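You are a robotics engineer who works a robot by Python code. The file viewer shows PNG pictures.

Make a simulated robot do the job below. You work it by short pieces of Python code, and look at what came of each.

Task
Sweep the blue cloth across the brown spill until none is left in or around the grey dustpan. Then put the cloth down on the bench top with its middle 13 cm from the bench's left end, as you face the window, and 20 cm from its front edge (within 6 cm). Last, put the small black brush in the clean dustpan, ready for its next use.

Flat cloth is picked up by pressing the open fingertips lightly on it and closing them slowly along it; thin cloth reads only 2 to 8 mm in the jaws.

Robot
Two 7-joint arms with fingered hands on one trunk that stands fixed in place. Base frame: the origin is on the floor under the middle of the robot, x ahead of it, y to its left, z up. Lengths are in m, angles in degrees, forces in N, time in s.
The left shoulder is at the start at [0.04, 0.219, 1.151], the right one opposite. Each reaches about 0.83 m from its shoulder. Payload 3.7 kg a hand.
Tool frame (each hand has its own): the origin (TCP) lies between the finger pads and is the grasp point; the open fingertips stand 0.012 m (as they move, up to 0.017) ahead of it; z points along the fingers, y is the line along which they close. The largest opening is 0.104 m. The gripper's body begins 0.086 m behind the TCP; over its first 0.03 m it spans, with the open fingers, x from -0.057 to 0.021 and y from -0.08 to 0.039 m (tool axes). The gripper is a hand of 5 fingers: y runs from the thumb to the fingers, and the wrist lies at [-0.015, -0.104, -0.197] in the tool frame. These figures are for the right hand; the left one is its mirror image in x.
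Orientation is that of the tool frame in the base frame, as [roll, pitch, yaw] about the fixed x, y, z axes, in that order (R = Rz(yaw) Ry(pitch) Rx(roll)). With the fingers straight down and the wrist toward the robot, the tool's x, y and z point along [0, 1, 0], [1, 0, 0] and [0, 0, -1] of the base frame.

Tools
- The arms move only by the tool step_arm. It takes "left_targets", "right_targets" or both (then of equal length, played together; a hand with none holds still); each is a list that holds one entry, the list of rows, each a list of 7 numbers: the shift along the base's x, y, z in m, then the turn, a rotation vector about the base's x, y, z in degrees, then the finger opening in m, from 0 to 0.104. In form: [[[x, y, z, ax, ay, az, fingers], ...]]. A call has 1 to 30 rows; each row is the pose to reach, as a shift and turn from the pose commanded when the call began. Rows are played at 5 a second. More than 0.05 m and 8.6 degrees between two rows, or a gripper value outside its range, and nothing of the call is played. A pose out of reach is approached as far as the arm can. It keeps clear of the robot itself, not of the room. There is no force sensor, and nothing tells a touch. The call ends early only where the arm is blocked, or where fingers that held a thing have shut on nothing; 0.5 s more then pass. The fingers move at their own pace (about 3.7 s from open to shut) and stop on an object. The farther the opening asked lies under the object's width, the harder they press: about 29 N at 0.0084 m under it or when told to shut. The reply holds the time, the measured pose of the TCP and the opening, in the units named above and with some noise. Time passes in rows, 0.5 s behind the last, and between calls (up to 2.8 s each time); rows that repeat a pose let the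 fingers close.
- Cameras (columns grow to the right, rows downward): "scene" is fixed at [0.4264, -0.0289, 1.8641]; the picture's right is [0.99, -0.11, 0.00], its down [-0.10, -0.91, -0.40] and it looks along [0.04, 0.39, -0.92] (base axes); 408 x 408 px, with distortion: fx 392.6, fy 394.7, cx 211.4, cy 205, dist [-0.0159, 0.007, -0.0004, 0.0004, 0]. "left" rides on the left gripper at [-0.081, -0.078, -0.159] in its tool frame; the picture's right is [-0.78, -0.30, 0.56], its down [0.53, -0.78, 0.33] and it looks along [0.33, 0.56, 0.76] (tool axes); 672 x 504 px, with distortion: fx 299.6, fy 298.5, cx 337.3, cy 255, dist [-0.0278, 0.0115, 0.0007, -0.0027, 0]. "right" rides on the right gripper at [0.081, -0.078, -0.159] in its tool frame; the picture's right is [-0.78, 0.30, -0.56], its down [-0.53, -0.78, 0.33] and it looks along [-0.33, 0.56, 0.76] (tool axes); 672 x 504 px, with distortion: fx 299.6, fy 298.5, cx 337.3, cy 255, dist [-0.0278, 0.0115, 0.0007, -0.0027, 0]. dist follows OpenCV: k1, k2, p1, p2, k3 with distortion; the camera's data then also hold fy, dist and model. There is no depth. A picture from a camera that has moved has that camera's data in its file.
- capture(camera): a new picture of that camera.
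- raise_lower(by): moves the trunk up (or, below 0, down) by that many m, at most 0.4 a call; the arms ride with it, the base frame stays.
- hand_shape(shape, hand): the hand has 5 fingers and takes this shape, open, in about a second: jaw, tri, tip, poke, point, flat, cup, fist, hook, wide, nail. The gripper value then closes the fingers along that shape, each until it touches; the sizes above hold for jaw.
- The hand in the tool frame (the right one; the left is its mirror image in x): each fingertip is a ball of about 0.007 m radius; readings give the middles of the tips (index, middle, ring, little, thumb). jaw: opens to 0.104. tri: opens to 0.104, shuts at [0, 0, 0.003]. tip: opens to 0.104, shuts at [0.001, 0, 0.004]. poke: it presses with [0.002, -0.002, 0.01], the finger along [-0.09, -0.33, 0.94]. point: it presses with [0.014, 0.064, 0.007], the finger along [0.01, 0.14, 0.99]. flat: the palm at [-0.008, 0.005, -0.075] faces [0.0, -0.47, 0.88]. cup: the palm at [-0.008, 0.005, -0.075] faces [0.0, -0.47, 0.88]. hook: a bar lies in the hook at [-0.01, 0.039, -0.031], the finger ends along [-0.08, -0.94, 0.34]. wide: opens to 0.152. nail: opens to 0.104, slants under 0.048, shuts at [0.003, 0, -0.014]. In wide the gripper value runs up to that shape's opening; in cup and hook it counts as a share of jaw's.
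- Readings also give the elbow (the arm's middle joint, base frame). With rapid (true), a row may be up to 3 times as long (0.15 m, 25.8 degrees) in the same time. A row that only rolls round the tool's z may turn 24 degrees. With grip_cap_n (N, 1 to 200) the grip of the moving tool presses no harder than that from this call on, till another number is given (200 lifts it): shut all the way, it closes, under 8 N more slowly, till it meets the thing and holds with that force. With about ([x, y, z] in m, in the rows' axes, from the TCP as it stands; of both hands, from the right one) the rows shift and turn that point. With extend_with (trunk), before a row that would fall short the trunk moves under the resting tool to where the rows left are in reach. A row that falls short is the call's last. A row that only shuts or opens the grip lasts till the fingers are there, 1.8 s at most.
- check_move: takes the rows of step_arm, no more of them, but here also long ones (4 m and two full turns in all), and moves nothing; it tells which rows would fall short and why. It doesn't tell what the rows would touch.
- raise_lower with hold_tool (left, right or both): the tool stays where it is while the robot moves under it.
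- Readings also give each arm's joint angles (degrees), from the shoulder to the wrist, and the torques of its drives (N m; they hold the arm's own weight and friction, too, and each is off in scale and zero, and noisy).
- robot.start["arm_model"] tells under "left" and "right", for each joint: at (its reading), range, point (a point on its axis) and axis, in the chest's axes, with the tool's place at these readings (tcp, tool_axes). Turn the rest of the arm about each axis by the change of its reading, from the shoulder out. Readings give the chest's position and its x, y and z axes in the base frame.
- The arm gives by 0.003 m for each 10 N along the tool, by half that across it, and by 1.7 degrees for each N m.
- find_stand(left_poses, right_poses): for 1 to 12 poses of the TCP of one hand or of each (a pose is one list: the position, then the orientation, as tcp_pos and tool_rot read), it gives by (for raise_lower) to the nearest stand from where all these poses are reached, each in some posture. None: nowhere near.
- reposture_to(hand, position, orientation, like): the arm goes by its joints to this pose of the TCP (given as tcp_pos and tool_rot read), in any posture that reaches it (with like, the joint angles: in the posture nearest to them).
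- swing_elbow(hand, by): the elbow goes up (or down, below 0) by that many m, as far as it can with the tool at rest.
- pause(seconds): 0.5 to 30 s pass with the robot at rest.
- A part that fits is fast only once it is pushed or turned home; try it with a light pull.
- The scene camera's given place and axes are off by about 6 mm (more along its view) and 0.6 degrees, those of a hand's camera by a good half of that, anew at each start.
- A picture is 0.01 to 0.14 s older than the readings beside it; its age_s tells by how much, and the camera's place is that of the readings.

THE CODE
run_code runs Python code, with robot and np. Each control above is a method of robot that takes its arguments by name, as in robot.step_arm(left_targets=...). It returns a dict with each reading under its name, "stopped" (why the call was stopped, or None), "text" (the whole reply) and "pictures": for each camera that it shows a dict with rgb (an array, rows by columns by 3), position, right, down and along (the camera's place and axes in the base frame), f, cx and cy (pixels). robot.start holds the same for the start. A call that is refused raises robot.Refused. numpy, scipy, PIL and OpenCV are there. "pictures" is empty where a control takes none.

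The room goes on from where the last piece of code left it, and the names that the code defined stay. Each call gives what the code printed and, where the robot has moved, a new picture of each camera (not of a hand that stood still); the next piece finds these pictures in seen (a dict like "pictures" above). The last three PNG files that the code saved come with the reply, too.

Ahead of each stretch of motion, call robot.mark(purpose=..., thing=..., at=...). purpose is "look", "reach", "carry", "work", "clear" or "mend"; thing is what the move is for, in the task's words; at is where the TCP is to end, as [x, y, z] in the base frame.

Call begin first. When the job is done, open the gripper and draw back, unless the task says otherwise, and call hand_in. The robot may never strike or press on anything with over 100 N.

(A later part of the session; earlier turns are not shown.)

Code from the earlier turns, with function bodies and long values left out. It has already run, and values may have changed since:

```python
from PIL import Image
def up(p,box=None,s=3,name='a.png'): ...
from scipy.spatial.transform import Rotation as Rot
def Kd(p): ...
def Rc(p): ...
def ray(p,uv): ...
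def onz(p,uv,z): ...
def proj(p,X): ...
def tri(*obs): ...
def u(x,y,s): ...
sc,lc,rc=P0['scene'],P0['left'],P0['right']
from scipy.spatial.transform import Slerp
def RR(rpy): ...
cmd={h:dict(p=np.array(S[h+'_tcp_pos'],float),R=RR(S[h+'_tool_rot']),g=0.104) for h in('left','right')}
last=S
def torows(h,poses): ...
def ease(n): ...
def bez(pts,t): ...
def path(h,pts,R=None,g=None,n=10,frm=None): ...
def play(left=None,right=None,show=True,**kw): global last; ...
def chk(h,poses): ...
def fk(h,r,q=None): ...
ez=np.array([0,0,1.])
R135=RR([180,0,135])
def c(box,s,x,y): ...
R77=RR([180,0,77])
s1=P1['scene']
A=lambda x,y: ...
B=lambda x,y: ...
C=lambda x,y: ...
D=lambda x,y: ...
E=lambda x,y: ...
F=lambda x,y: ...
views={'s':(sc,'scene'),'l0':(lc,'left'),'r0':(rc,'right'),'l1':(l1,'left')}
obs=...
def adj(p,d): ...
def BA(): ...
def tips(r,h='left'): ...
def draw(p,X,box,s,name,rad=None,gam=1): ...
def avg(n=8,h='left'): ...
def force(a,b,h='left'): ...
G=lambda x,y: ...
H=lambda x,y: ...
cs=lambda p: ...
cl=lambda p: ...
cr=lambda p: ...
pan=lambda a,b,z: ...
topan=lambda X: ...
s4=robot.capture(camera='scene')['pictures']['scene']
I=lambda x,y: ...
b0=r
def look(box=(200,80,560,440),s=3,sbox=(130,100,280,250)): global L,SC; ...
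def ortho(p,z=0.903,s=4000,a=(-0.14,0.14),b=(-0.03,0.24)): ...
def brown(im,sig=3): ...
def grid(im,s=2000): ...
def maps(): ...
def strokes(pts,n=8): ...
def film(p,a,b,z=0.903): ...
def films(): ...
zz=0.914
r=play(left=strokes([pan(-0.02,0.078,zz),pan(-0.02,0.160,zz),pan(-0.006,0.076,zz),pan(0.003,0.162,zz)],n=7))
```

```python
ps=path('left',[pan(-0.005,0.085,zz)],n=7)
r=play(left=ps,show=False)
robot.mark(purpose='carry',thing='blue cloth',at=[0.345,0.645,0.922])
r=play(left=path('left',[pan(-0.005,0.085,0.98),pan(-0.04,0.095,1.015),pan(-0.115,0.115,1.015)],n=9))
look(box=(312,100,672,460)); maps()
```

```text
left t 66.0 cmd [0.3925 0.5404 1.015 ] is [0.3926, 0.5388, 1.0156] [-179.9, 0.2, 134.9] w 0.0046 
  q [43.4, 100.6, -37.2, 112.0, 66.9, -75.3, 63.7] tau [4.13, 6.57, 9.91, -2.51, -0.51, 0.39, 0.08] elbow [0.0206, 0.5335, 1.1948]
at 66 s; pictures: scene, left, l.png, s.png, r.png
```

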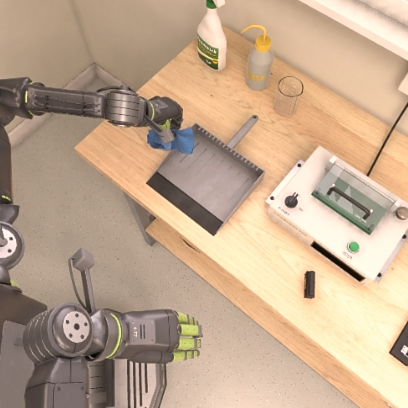

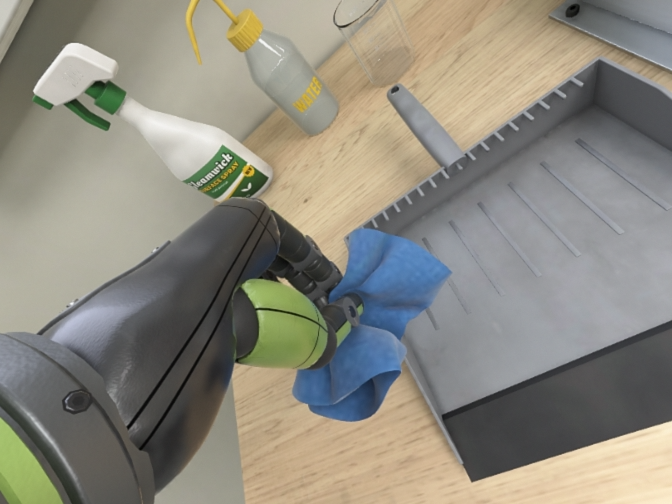

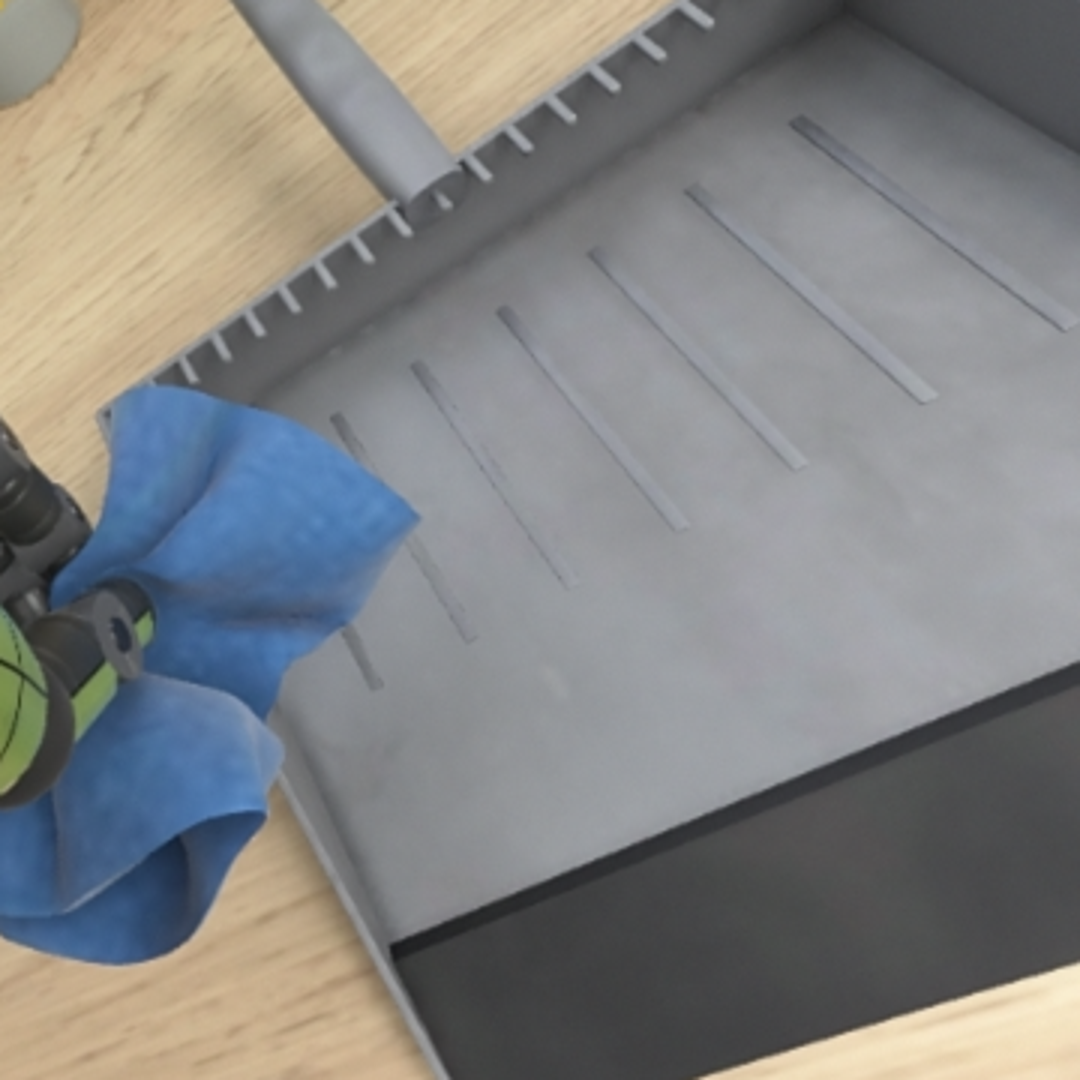

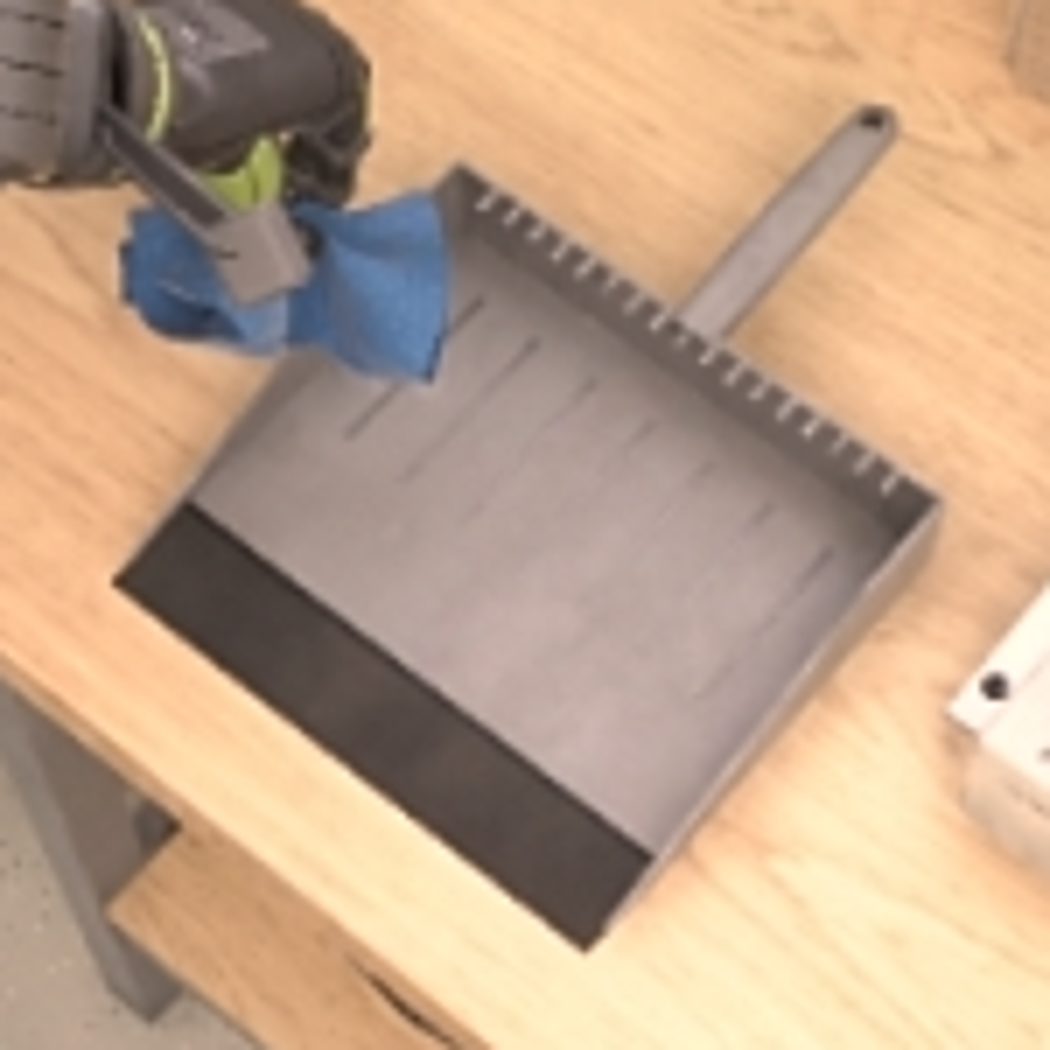

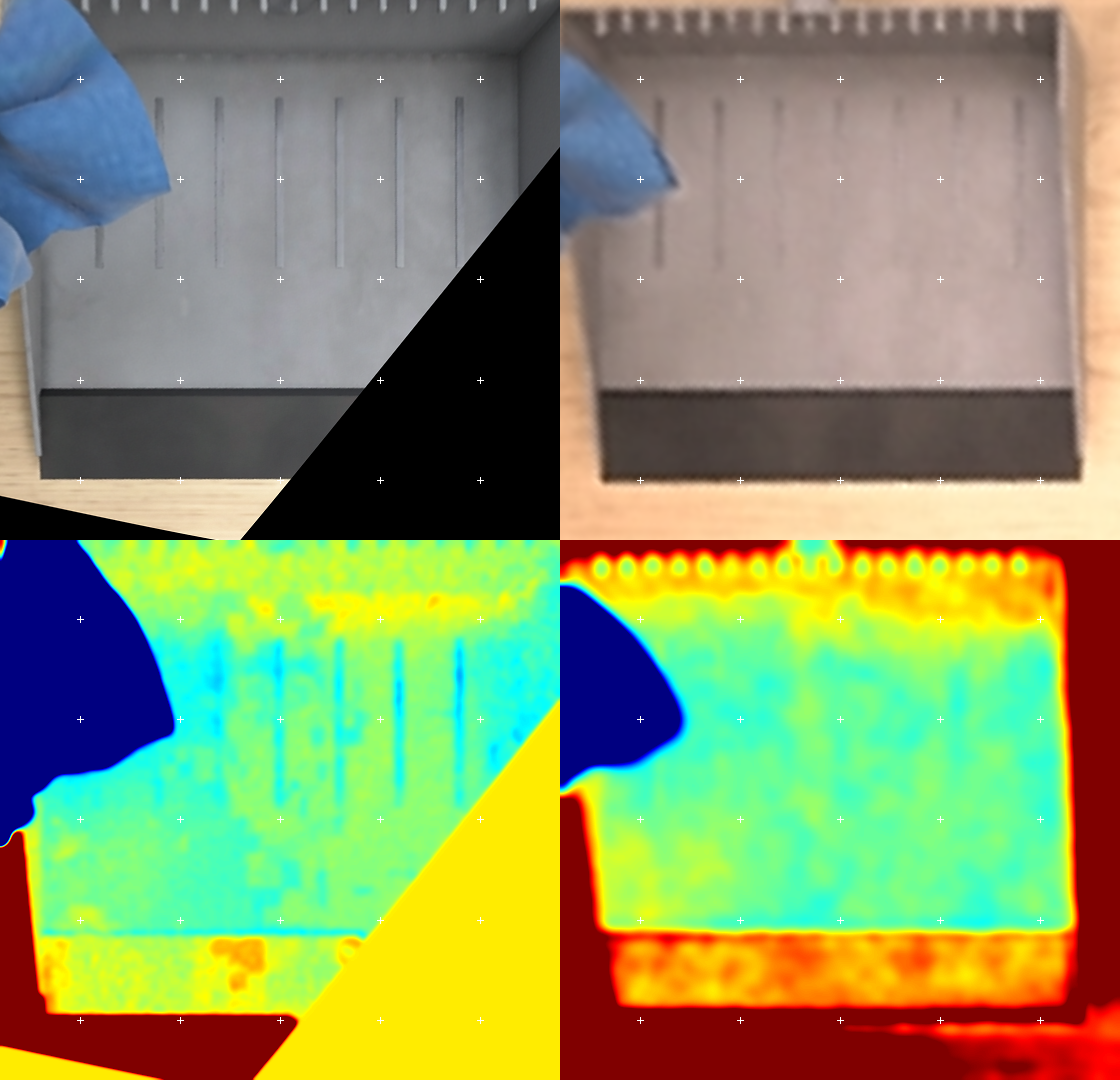

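```python
def mean_cap(cam,n=6):
    ps=[robot.capture(camera=cam)['pictures'][cam] for i in range(n)]; p=dict(ps[0]); p['rgb']=np.mean([q['rgb'] for q in ps],0).round().astype(np.uint8); return p
Sm=mean_cap('scene'); Lm=mean_cap('left')
S0=dict(sc); S0['rgb']=np.mean([sc['rgb'],s1['rgb'],s4['rgb']],0).round().astype(np.uint8)
os_=[ortho(cl(lc),s=2000),ortho(cl(Lm),s=2000),ortho(cs(S0),s=2000),ortho(cs(Sm),s=2000)]
Image.fromarray(np.vstack([np.hstack([grid(brown(o)) for o in os_[:2]]),np.hstack([grid(brown(o)) for o in os_[2:]])])).save('r.png')
o=ortho(cs(Sm),z=0.90,s=2000,a=(-0.40,0.20),b=(-0.12,0.40)); Image.fromarray(o).save('s.png')
o=ortho(cl(Lm),s=4000).astype(float); Image.fromarray(np.clip((o-110)*3.5,0,255).astype(np.uint8)).save('l.png')
for n,uv in dict(f1=u(800,1000,2),f2=u(1085,30,2),l1=u(455,795,2),l2=u(695,1005,2)).items(): print('L',n,topan(onz(cl(lc),uv,0.9)))
print('corner',topan(onz(cs(Sm),(74.5,148),0.9)), 'left edge',topan(onz(cl(Lm),(243,500),0.9)))
```

```text
L f1 [-0.3091 -0.0476  0.9   ]
L f2 [ 0.5222 -0.05    0.9   ]
L l1 [-0.3606  0.3583  0.9   ]
L l2 [-0.3586  0.0227  0.9   ]
corner [-0.3523 -0.0487  0.9   ] left edge [-0.3585  0.0402  0.9   ]
at 66 s; pictures: r.png, s.png, l.png
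```

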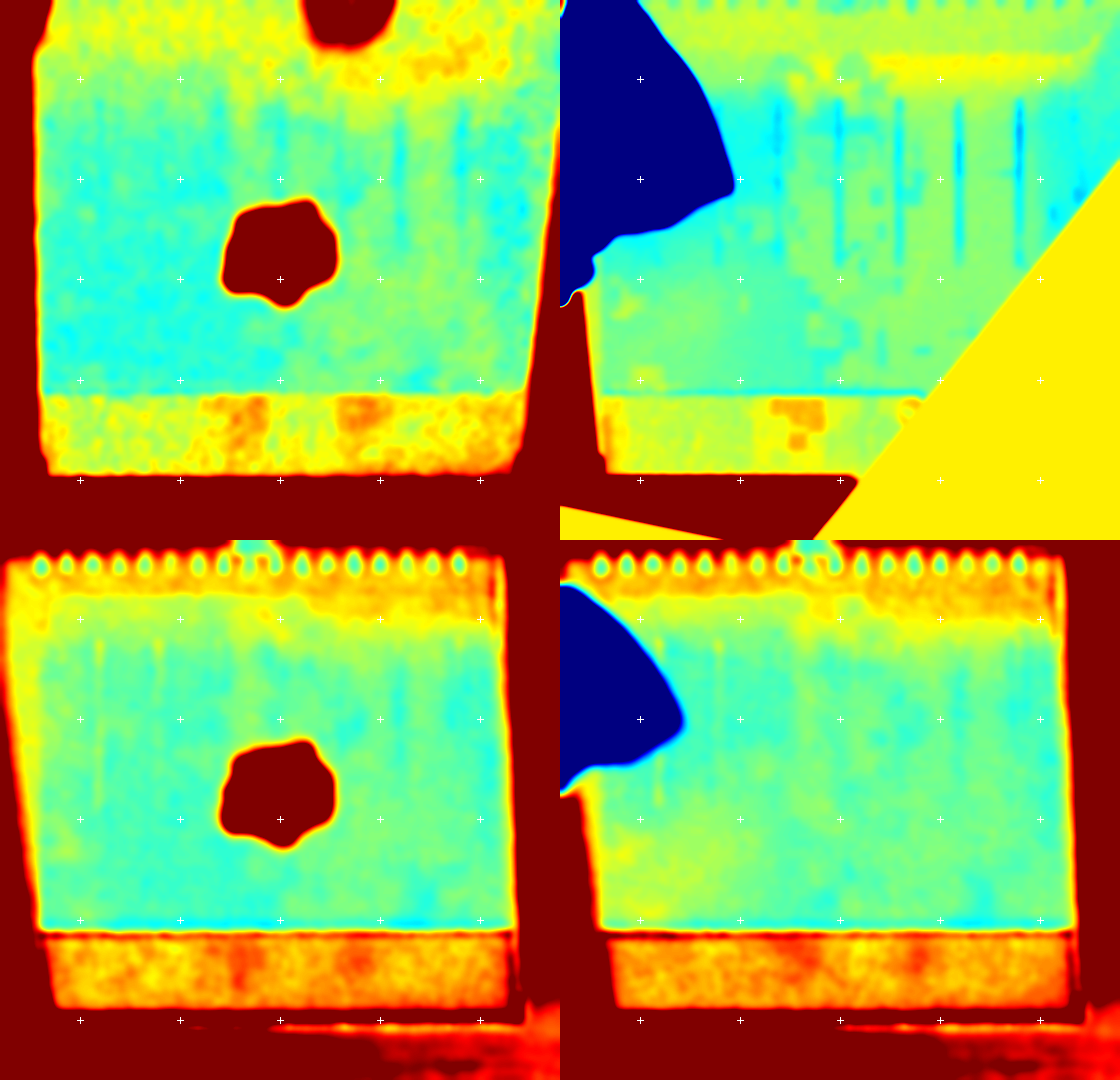

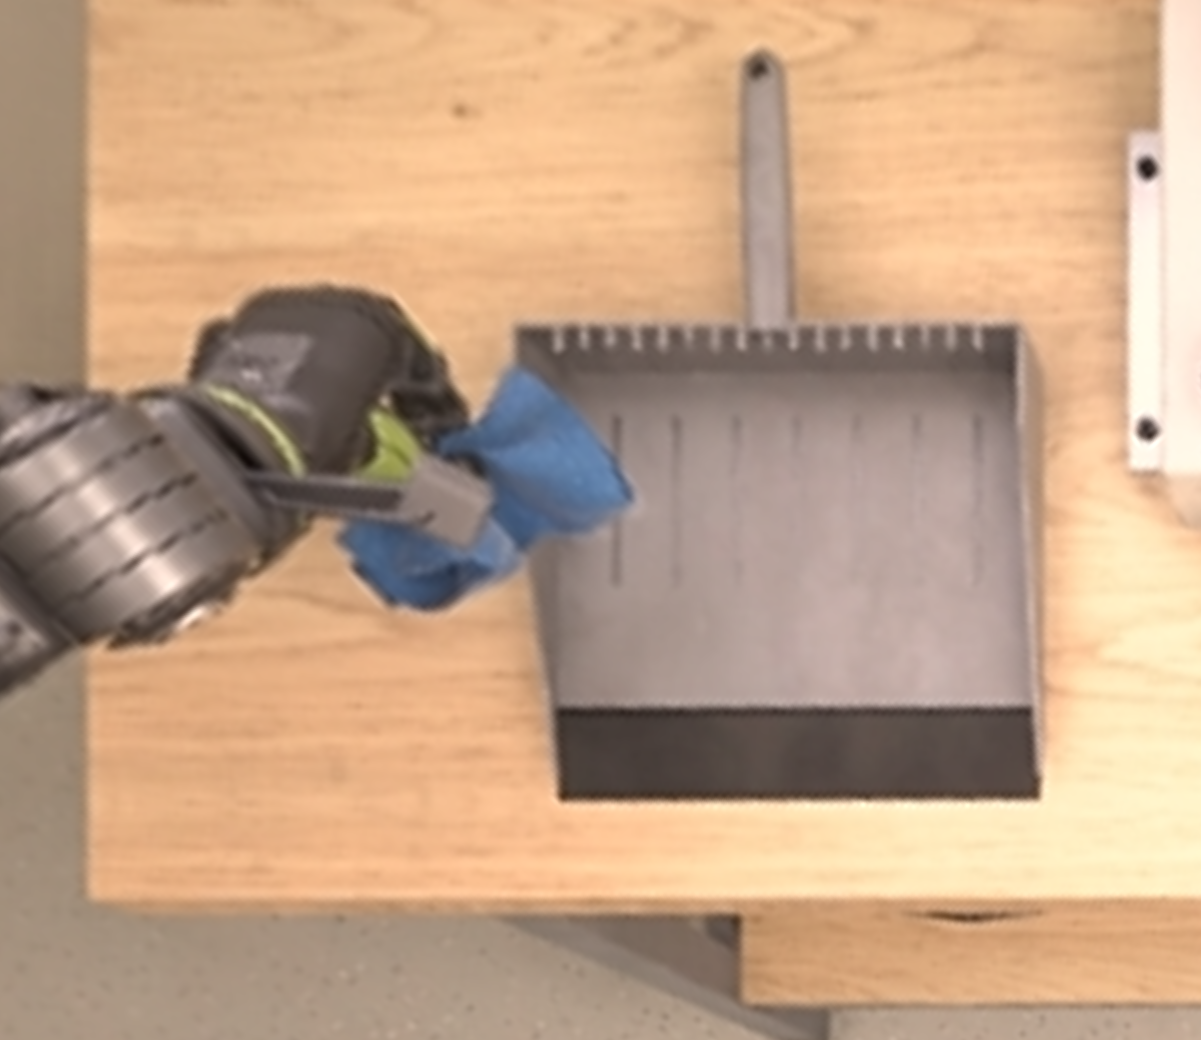

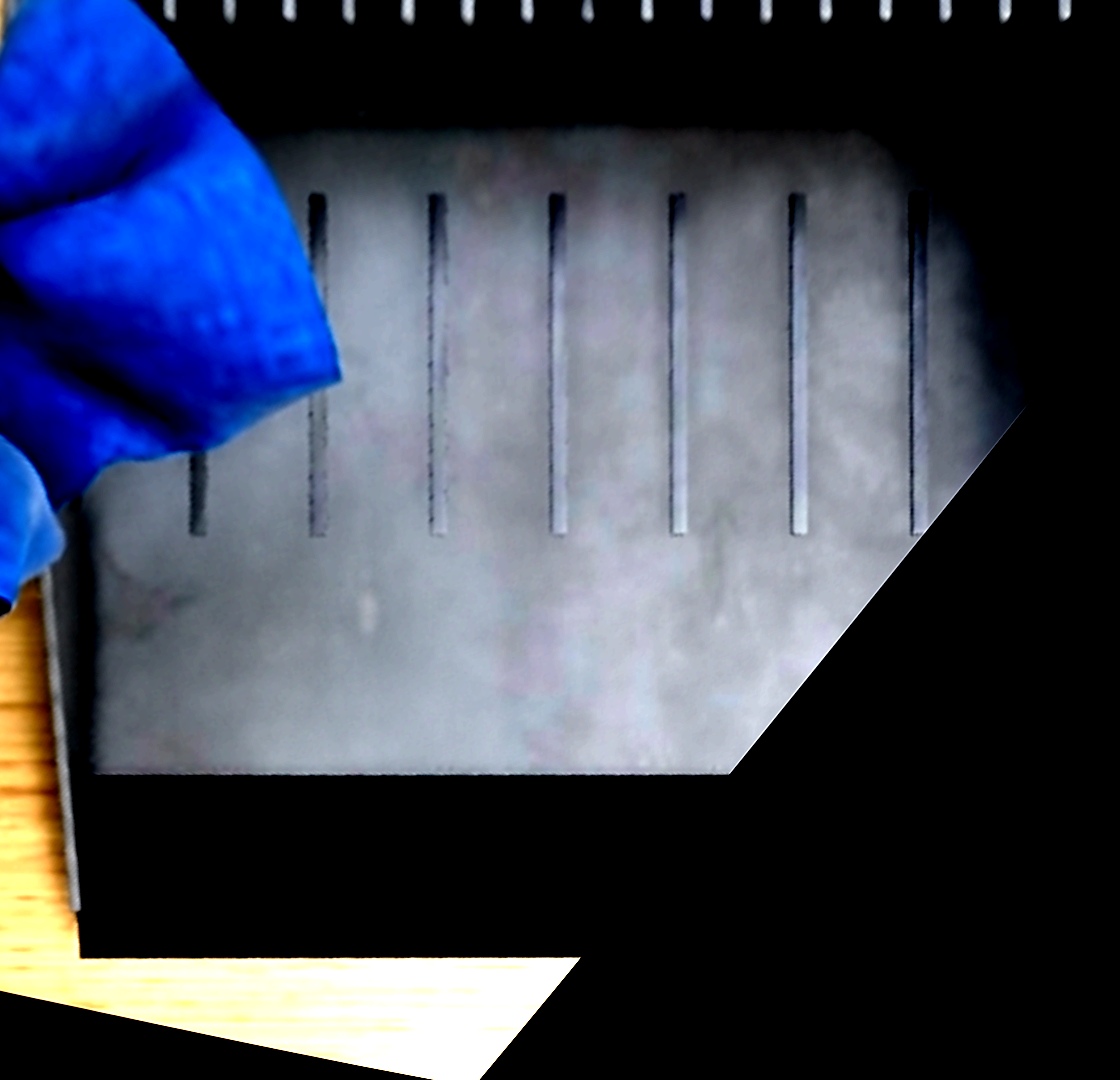

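```python
T=pan(-0.230,0.153,0.920); print(T)
robot.mark(purpose='carry',thing='blue cloth',at=[float(v) for v in T])
r=play(left=path('left',[pan(-0.21,0.148,1.015),pan(-0.23,0.153,0.99),T],n=11))
robot.mark(purpose='clear',thing='blue cloth',at=[float(v) for v in T+0.09*ez])
r=play(left=[(T,R135,0.06)]); print(r['left_fingertips'])
look(box=(200,140,560,500),sbox=(90,60,240,210))
```

```text
[0.3383 0.6488 0.92  ]
left t 68.8 cmd [0.3383 0.6488 0.92  ] is [0.338, 0.6492, 0.9231] [-179.9, 0.2, 134.7] w 0.0046 
  q [43.3, 110.0, -64.3, 100.1, 69.7, -42.3, 55.3] tau [2.13, 7.61, 8.64, -2.88, -0.32, 0.4, 0.08] elbow [-0.0184, 0.5224, 1.2223]
left t 70.2 cmd [0.3383 0.6488 0.92  ] is [0.3379, 0.6491, 0.9226] [-179.9, 0.2, 134.7] w 0.0604 
  q [43.2, 109.9, -64.3, 100.2, 69.7, -42.3, 55.3] tau [2.58, 8.18, 9.53, -3.09, -0.34, 0.65, 0.05] elbow [-0.0184, 0.5224, 1.2223]
[[-0.006, 0.0372, 0.0043], [0.0107, 0.0369, 0.0038], [0.0282, 0.0374, 0.0006], [0.0419, 0.0396, -0.0121], [-0.0001, -0.0378, 0.003]]
at 70 s; pictures: scene, left, l.png, s.png
```

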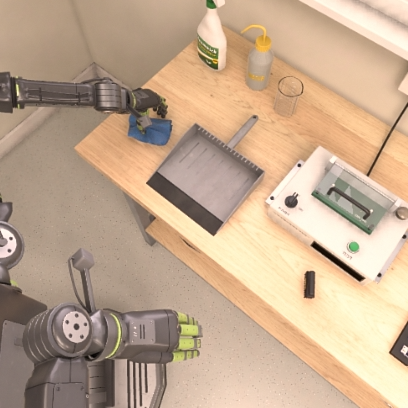

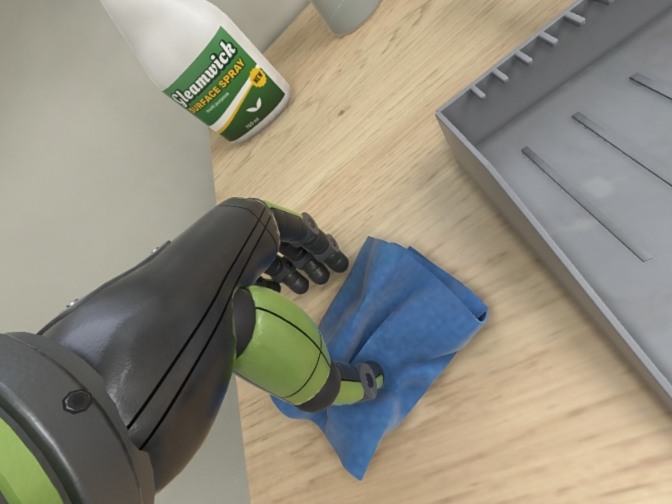

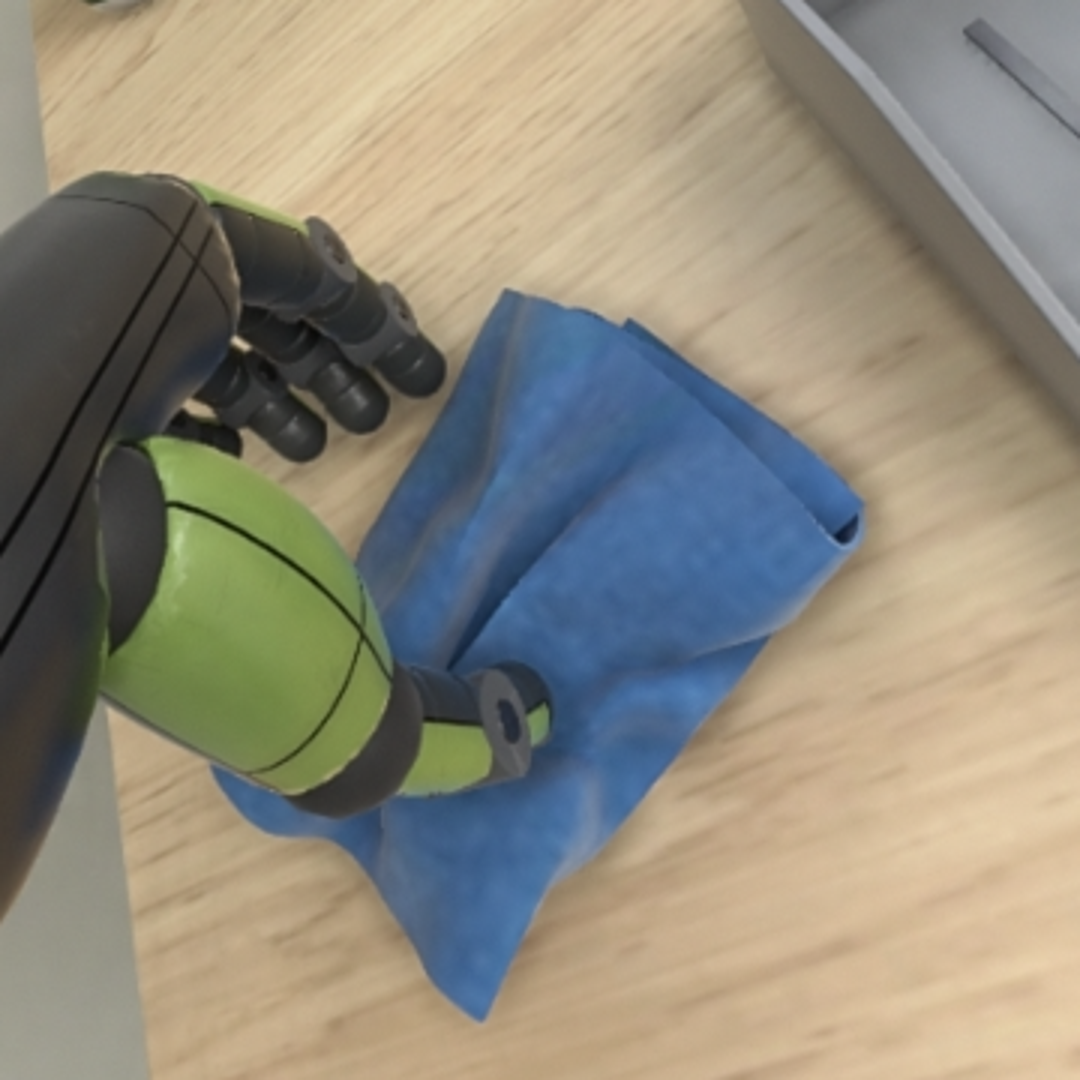

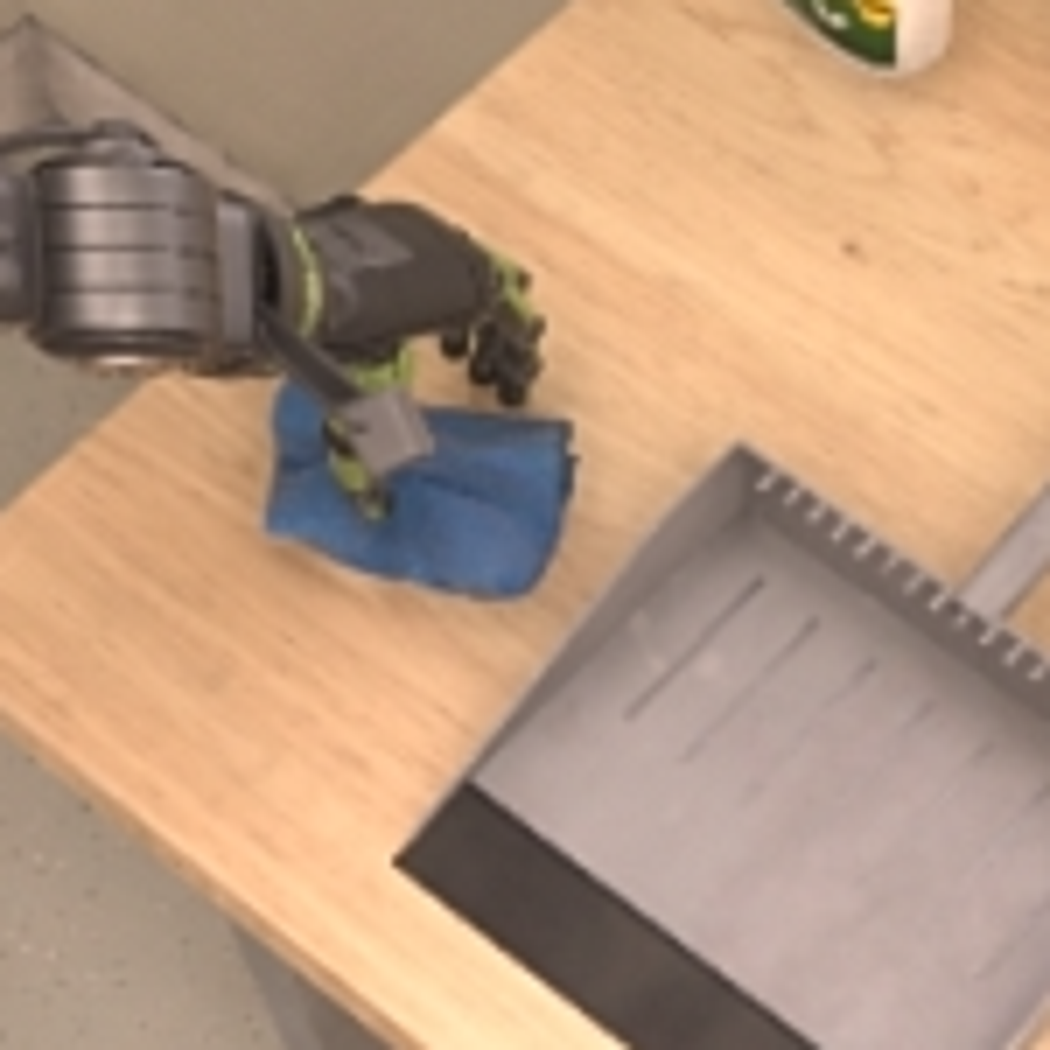

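```python
cc=topan(onz(cs(SC),c((90,60),7,420,492),0.908)); print('cloth from left',cc[0]+0.358,'from front',cc[1]+0.05)
BR=np.array([0.6948,0.1378,0.934])
ps=path('left',[T+[0,0,0.16],[0.345,0.64,1.06],[0.68,0.16,1.08],BR+[0,0,0.065]],R77,0.06,n=26)
# hold the heading till the tips are clear
sl=Slerp([0,1],Rot.concatenate([R135,R77])); ee=np.r_[np.zeros(3),ease(23)]
ps=[(p,sl(min(t,1)),g) for (p,_,g),t in zip(ps,ee)]
print(np.array([p for p,_,_ in ps]),np.linalg.norm(np.diff([p for p,_,_ in ps],axis=0),axis=1).max())
t=robot.check_move(left_targets=[torows('left',ps)])['text']; print(t)
if np.hypot(cc[0]+0.228,cc[1]-0.15)<0.04 and 'every row' in t:
    robot.mark(purpose='reach',thing='small black brush',at=[float(v) for v in BR])
    r=play(left=ps); look(box=(250,180,530,440),s=4,sbox=(90,60,240,210))
```

```text
cloth from left 0.13369627236606604 from front 0.1798834821442442
[[0.3383 0.6488 0.9227]
 [0.3384 0.6487 0.9305]
 [0.3385 0.6486 0.9422]
 [0.3388 0.6481 0.9566]
 [0.3398 0.6467 0.9726]
 [0.3419 0.6437 0.9888]
 [0.3459 0.638  1.0044]
 [0.3527 0.6284 1.0186]
 [0.3629 0.6138 1.0309]
 [0.3774 0.5931 1.0409]
 [0.3966 0.5657 1.0487]
 [0.4204 0.5316 1.0541]
 [0.4485 0.4914 1.0574]
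 [0.48   0.4462 1.0587]
 [0.5136 0.3981 1.0582]
 [0.5478 0.3492 1.0559]
 [0.5807 0.3019 1.0521]
 [0.6108 0.2587 1.0468]
 [0.6368 0.2214 1.0404]
 [0.6578 0.1913 1.033 ]
 [0.6734 0.1688 1.0251]
 [0.6839 0.1537 1.0173]
 [0.6901 0.1446 1.0101]
 [0.6933 0.1401 1.0043]
 [0.6945 0.1382 1.0004]
 [0.6948 0.1378 0.999 ]] 0.05968336480467621
every row is in reach
left fingertips at the last pose, as now bent (base frame): [[0.729, 0.123, 0.997], [0.733, 0.14, 0.997], [0.737, 0.156, 1.001], [0.743, 0.169, 1.013], [0.658, 0.146, 0.998]]
Traceback (most recent call last):
  File "code31", line 12, in <module>
    r=play(left=ps); look(box=(250,180,530,440),s=4,sbox=(90,60,240,210))
  File "code4", line 24, in play
    r=robot.step_arm(**a,**kw); last=r
Refused: row 14 steps farther than a row can; nothing moved
at 70 s; pictures: scene
```

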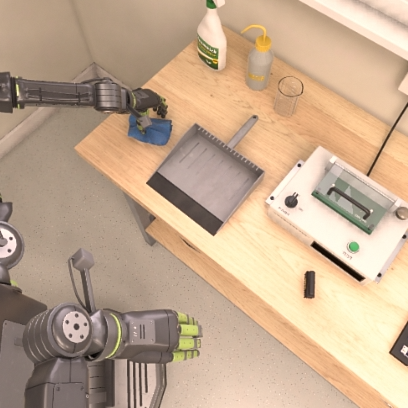

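```python
def arc(h,pts,R=None,g=None,n=20,rot=(0.08,0.95),ramp=0.25):
    p0,R0,g0=cmd[h]['p'],cmd[h]['R'],cmd[h]['g']; R=R0 if R is None else R; g=g0 if g is None else g
    ts=np.linspace(0,1,300); X=np.array([bez([p0]+list(pts),t) for t in ts]); s=np.r_[0,np.cumsum(np.linalg.norm(np.diff(X,axis=0),axis=1))]; s/=s[-1]
    k=(np.arange(n)+.5)/n; v=np.minimum(1,np.minimum(k,1-k)/ramp); uu=np.cumsum(v)/v.sum()
    sl=Slerp([0,1],Rot.concatenate([R0,R]))
    return [(bez([p0]+list(pts),np.interp(x,s,ts)),sl(float(np.clip((x-rot[0])/(rot[1]-rot[0]),0,1))),min(0.104,max(0,g0+(g-g0)*x))) for x in uu]
ps=arc('left',[T+[0,0,0.16],[0.345,0.64,1.06],[0.68,0.16,1.08],BR+[0,0,0.065]],R77,0.06,n=25)
print(np.linalg.norm(np.diff([p for p,_,_ in ps],axis=0),axis=1).max())
robot.mark(purpose='reach',thing='small black brush',at=[float(v) for v in BR])
r=play(left=ps); look(box=(250,180,530,440),s=4,sbox=(90,60,240,210))
```

```text
0.0385208531727336
left t 76.1 cmd [0.6948 0.1378 0.999 ] is [0.6949, 0.1361, 1.0015] [-180.0, 0.4, 77.0] w 0.0601 
  q [76.8, 15.3, -46.0, 56.0, 45.2, -77.6, 14.0] tau [15.15, -0.44, 6.25, 1.14, -0.09, 1.01, -0.01] elbow [0.3449, 0.2899, 1.0934]
at 76 s; pictures: scene, left, l.png, s.png
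```

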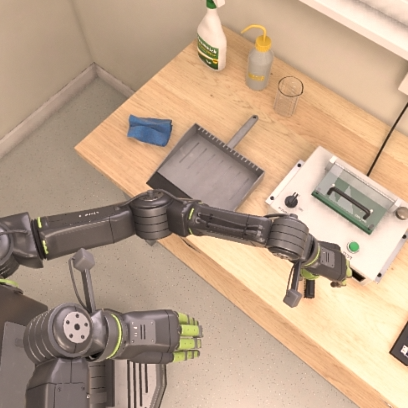

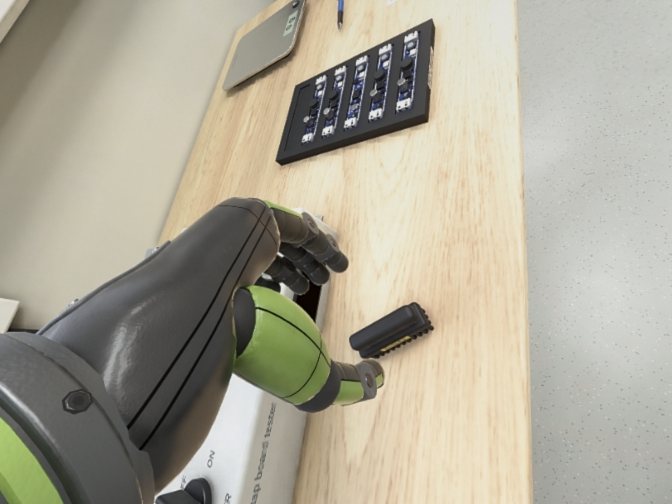

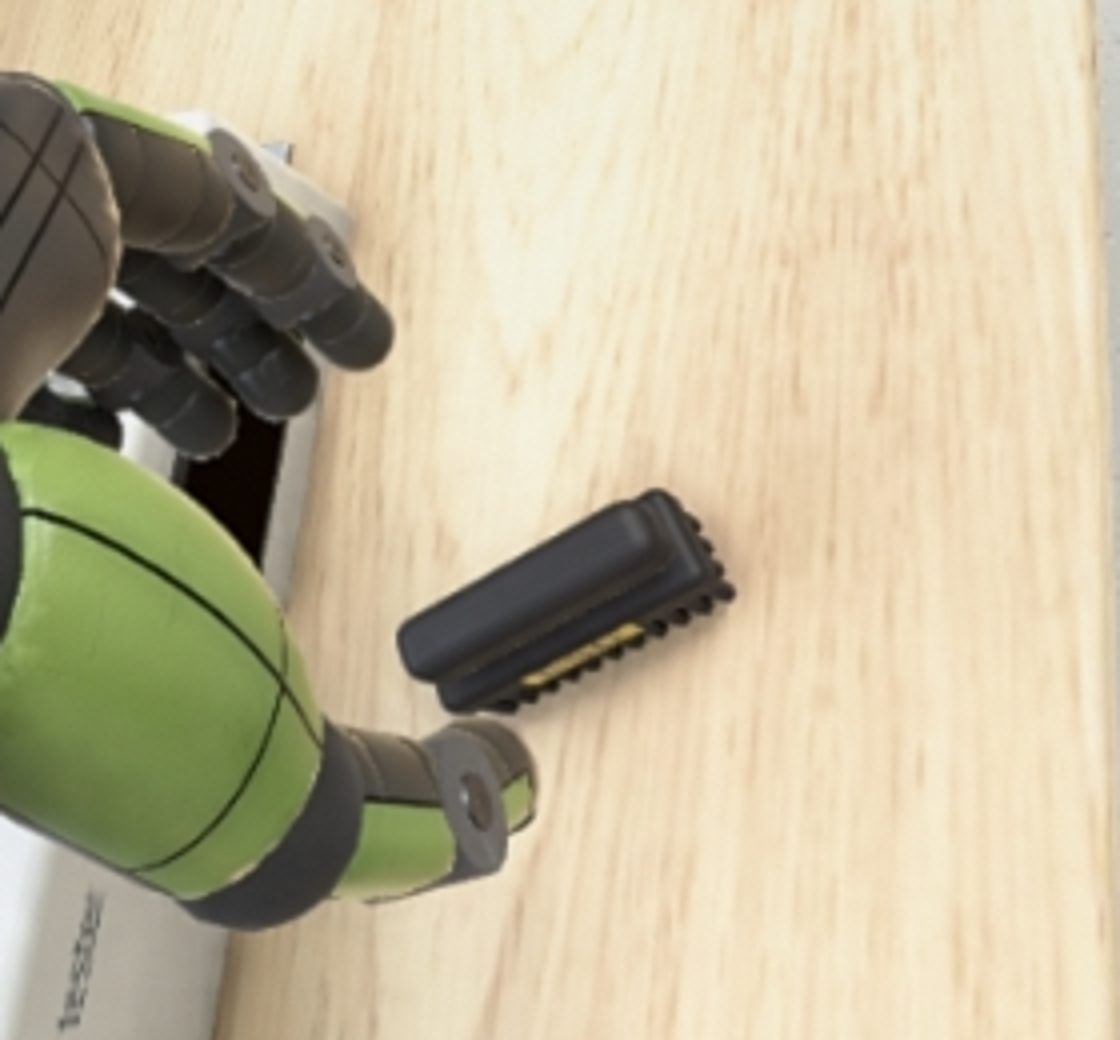

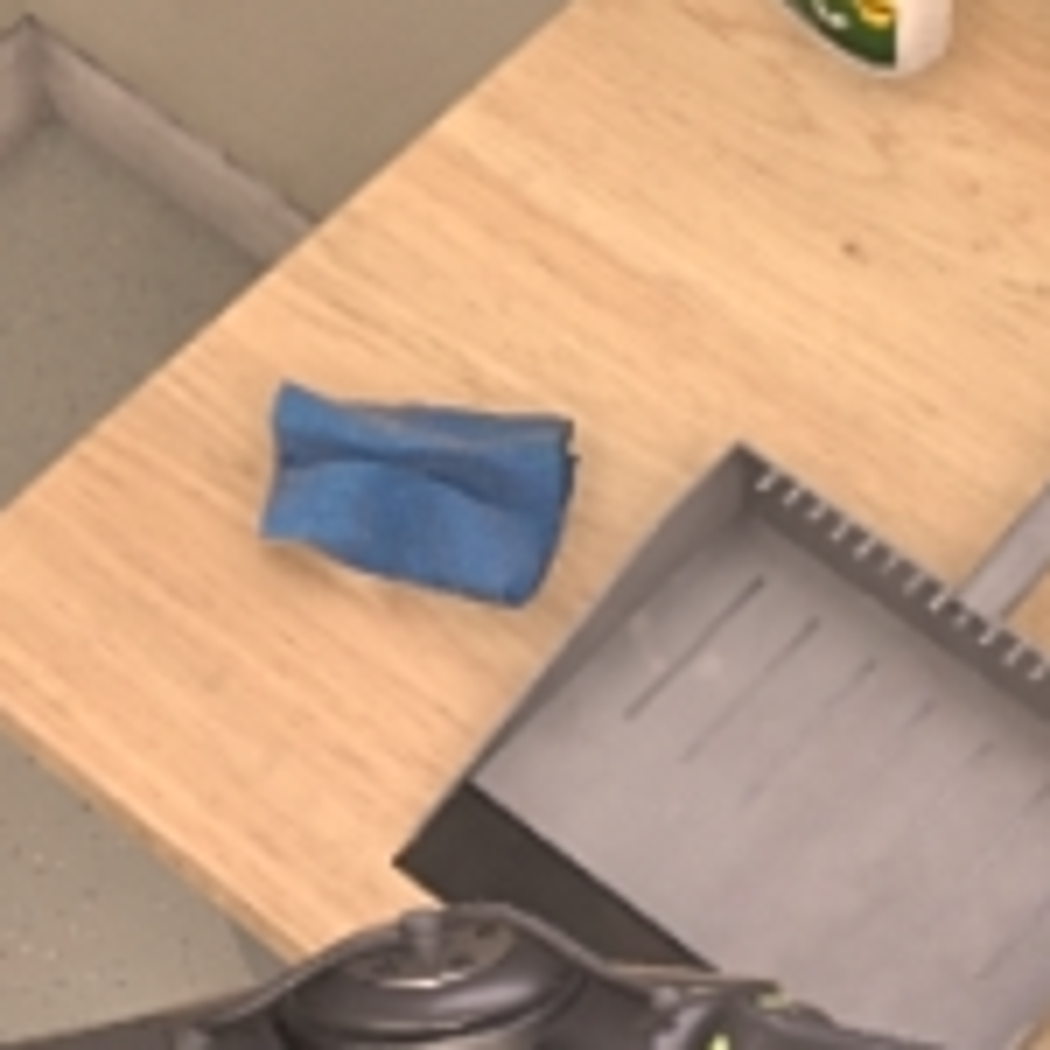

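```python
J=lambda x,y:c((250,180),4,x,y)
views['l5']=(L,'left')
obs['brD']['l5']=J(731,594); obs['brA']['l5']=J(414,650); obs['brB']['l5']=J(630,532)
CAL2,PT2=BA()
l5=adj(L,CAL2['left'])
for xy in [(397,632),(416,677),(620,505),(650,553)]: print(onz(l5,J(*xy),0.942),onz(cl(L),J(*xy),0.942))
print('tester base',topan(onz(l5,J(322,400),0.9)),topan(onz(l5,J(218,1000),0.9)))
print([topan(t) for t in tips(last)])
print('hand corner',topan(BR+R77.apply([0.058,0.06,0])))
chk('left',[(BR,R77,0.04)])
```

```text
rms 0.4922032781677316 [[ 0.0039  0.0015 -0.006  -0.0019  0.0075 -0.0092]
 [-0.0012 -0.0009  0.0068 -0.001  -0.0017  0.0032]
 [-0.0003  0.0002 -0.0007 -0.0009  0.0003 -0.0025]]
clothFR [0.3437 0.5616 0.9008] [0.0014 0.0014 0.0031]
clothBL [0.3323 0.7304 0.9206] [0.0016 0.0029 0.0038]
clothFL [0.2504 0.6426 0.9012] [0.0014 0.0015 0.0029]
clothBR [0.4272 0.6531 0.9026] [0.0019 0.0022 0.0037]
rib1a [0.4635 0.5762 0.9044] [0.0018 0.0016 0.003 ]
rib1b [0.4046 0.5167 0.9027] [0.0015 0.0014 0.0029]
rib2a [0.4846 0.555  0.9044] [0.0018 0.0015 0.0029]
rib2b [0.426  0.4953 0.9023] [0.0016 0.0014 0.0031]
rib3a [0.5059 0.5341 0.9041] [0.0018 0.0015 0.0029]
lipL [0.3421 0.4937 0.9037] [0.0013 0.0013 0.0028]
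panBL [0.4594 0.6157 0.9469] [0.0019 0.0017 0.0029]
panFL [0.3077 0.4639 0.8986] [0.0014 0.0018 0.0043]
panFR [0.4779 0.2932 0.9011] [0.0016 0.0014 0.0033]
lipR [0.5079 0.3257 0.9069] [0.0017 0.0016 0.0033]
panBR [0.6311 0.4445 0.9463] [0.0021 0.002  0.0032]
rib7a [0.5912 0.4497 0.9035] [0.002  0.0019 0.0033]
rib7b [0.5322 0.3901 0.9022] [0.002  0.0018 0.0034]
bolt [0.6448 0.3831 0.9079] [0.0022 0.0019 0.0033]
btn [0.8049 0.2092 0.9757] [0.0028 0.0018 0.0035]
knot [0.5177 0.7413 0.9006] [0.0023 0.0027 0.0033]
brA [0.7031 0.167  0.9416] [0.0021 0.0016 0.0033]
brB [0.6908 0.1162 0.9426] [0.0022 0.0015 0.0034]
brC [0.6947 0.1716 0.9012] [0.0024 0.0016 0.0036]
brD [0.683  0.1156 0.8999] [0.0021 0.0015 0.0035]
[0.7082 0.1678 0.942 ] [0.7075 0.1679 0.942 ]
[0.6982 0.1693 0.942 ] [0.6974 0.1695 0.942 ]
[0.6964 0.1149 0.942 ] [0.6956 0.1151 0.942 ]
[0.6855 0.1162 0.942 ] [0.6847 0.1164 0.942 ]
tester base [0.4328 0.1385 0.9   ] [0.2822 0.1377 0.9   ]
[array([0.4197, 0.0592, 0.9972]), array([0.4105, 0.0731, 0.9976]), array([0.4016, 0.0882, 1.0007]), array([0.3961, 0.1011, 1.0133]), array([0.353 , 0.0242, 0.9985])]
hand corner [0.4036 0.1266 0.934 ]
every row is in reach
left fingertips at the last pose, as now bent (base frame): [[0.729, 0.123, 0.932], [0.733, 0.14, 0.932], [0.737, 0.156, 0.936], [0.743, 0.169, 0.948], [0.658, 0.146, 0.933]]
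at 76 s; pictures: scene
```

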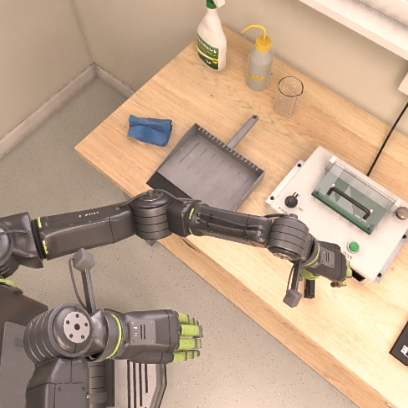

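```python
BR=np.array([0.696,0.140,0.9335])
robot.mark(purpose='reach',thing='small black brush',at=[float(v) for v in BR])
r=play(left=path('left',[BR],g=0.036,n=8)); c0=r
r=play(left=[(BR,R77,0.0)]*2,grip_cap_n=10); print(r['left_fingertips'],force(r,c0))
look(box=(250,180,530,440),s=4,sbox=(240,200,390,350))
```

```text
left t 78.2 cmd [0.696  0.14   0.9335] is [0.6958, 0.14, 0.9352] [-180.0, 0.4, 77.0] w 0.0357 
  q [70.8, 16.5, -48.7, 56.4, 44.5, -70.6, 14.9] tau [14.61, -0.68, 6.44, 1.44, -0.18, 1.04, 0.1] elbow [0.3355, 0.2955, 1.0599]
left t 80.3 cmd [0.696  0.14   0.9335] is [0.6958, 0.1399, 0.9354] [-180.0, 0.4, 77.0] w 0.0001 
  q [70.8, 16.5, -48.7, 56.4, 44.5, -70.6, 14.9] tau [14.56, -0.44, 6.38, 1.48, -0.16, 1.06, 0.07] elbow [0.3355, 0.2955, 1.0599]
[[-0.0071, 0.0055, 0.0039], [0.0116, 0.0038, 0.0033], [0.0271, 0.0029, 0.0011], [0.0416, 0.006, -0.0117], [-0.0006, -0.0038, 0.0032]] (array([ 0.0293,  0.0389, -0.0108]), array([-0.05,  0.24, -0.06,  0.04,  0.02,  0.02, -0.03]))
at 80 s; pictures: scene, left, l.png, s.png
```

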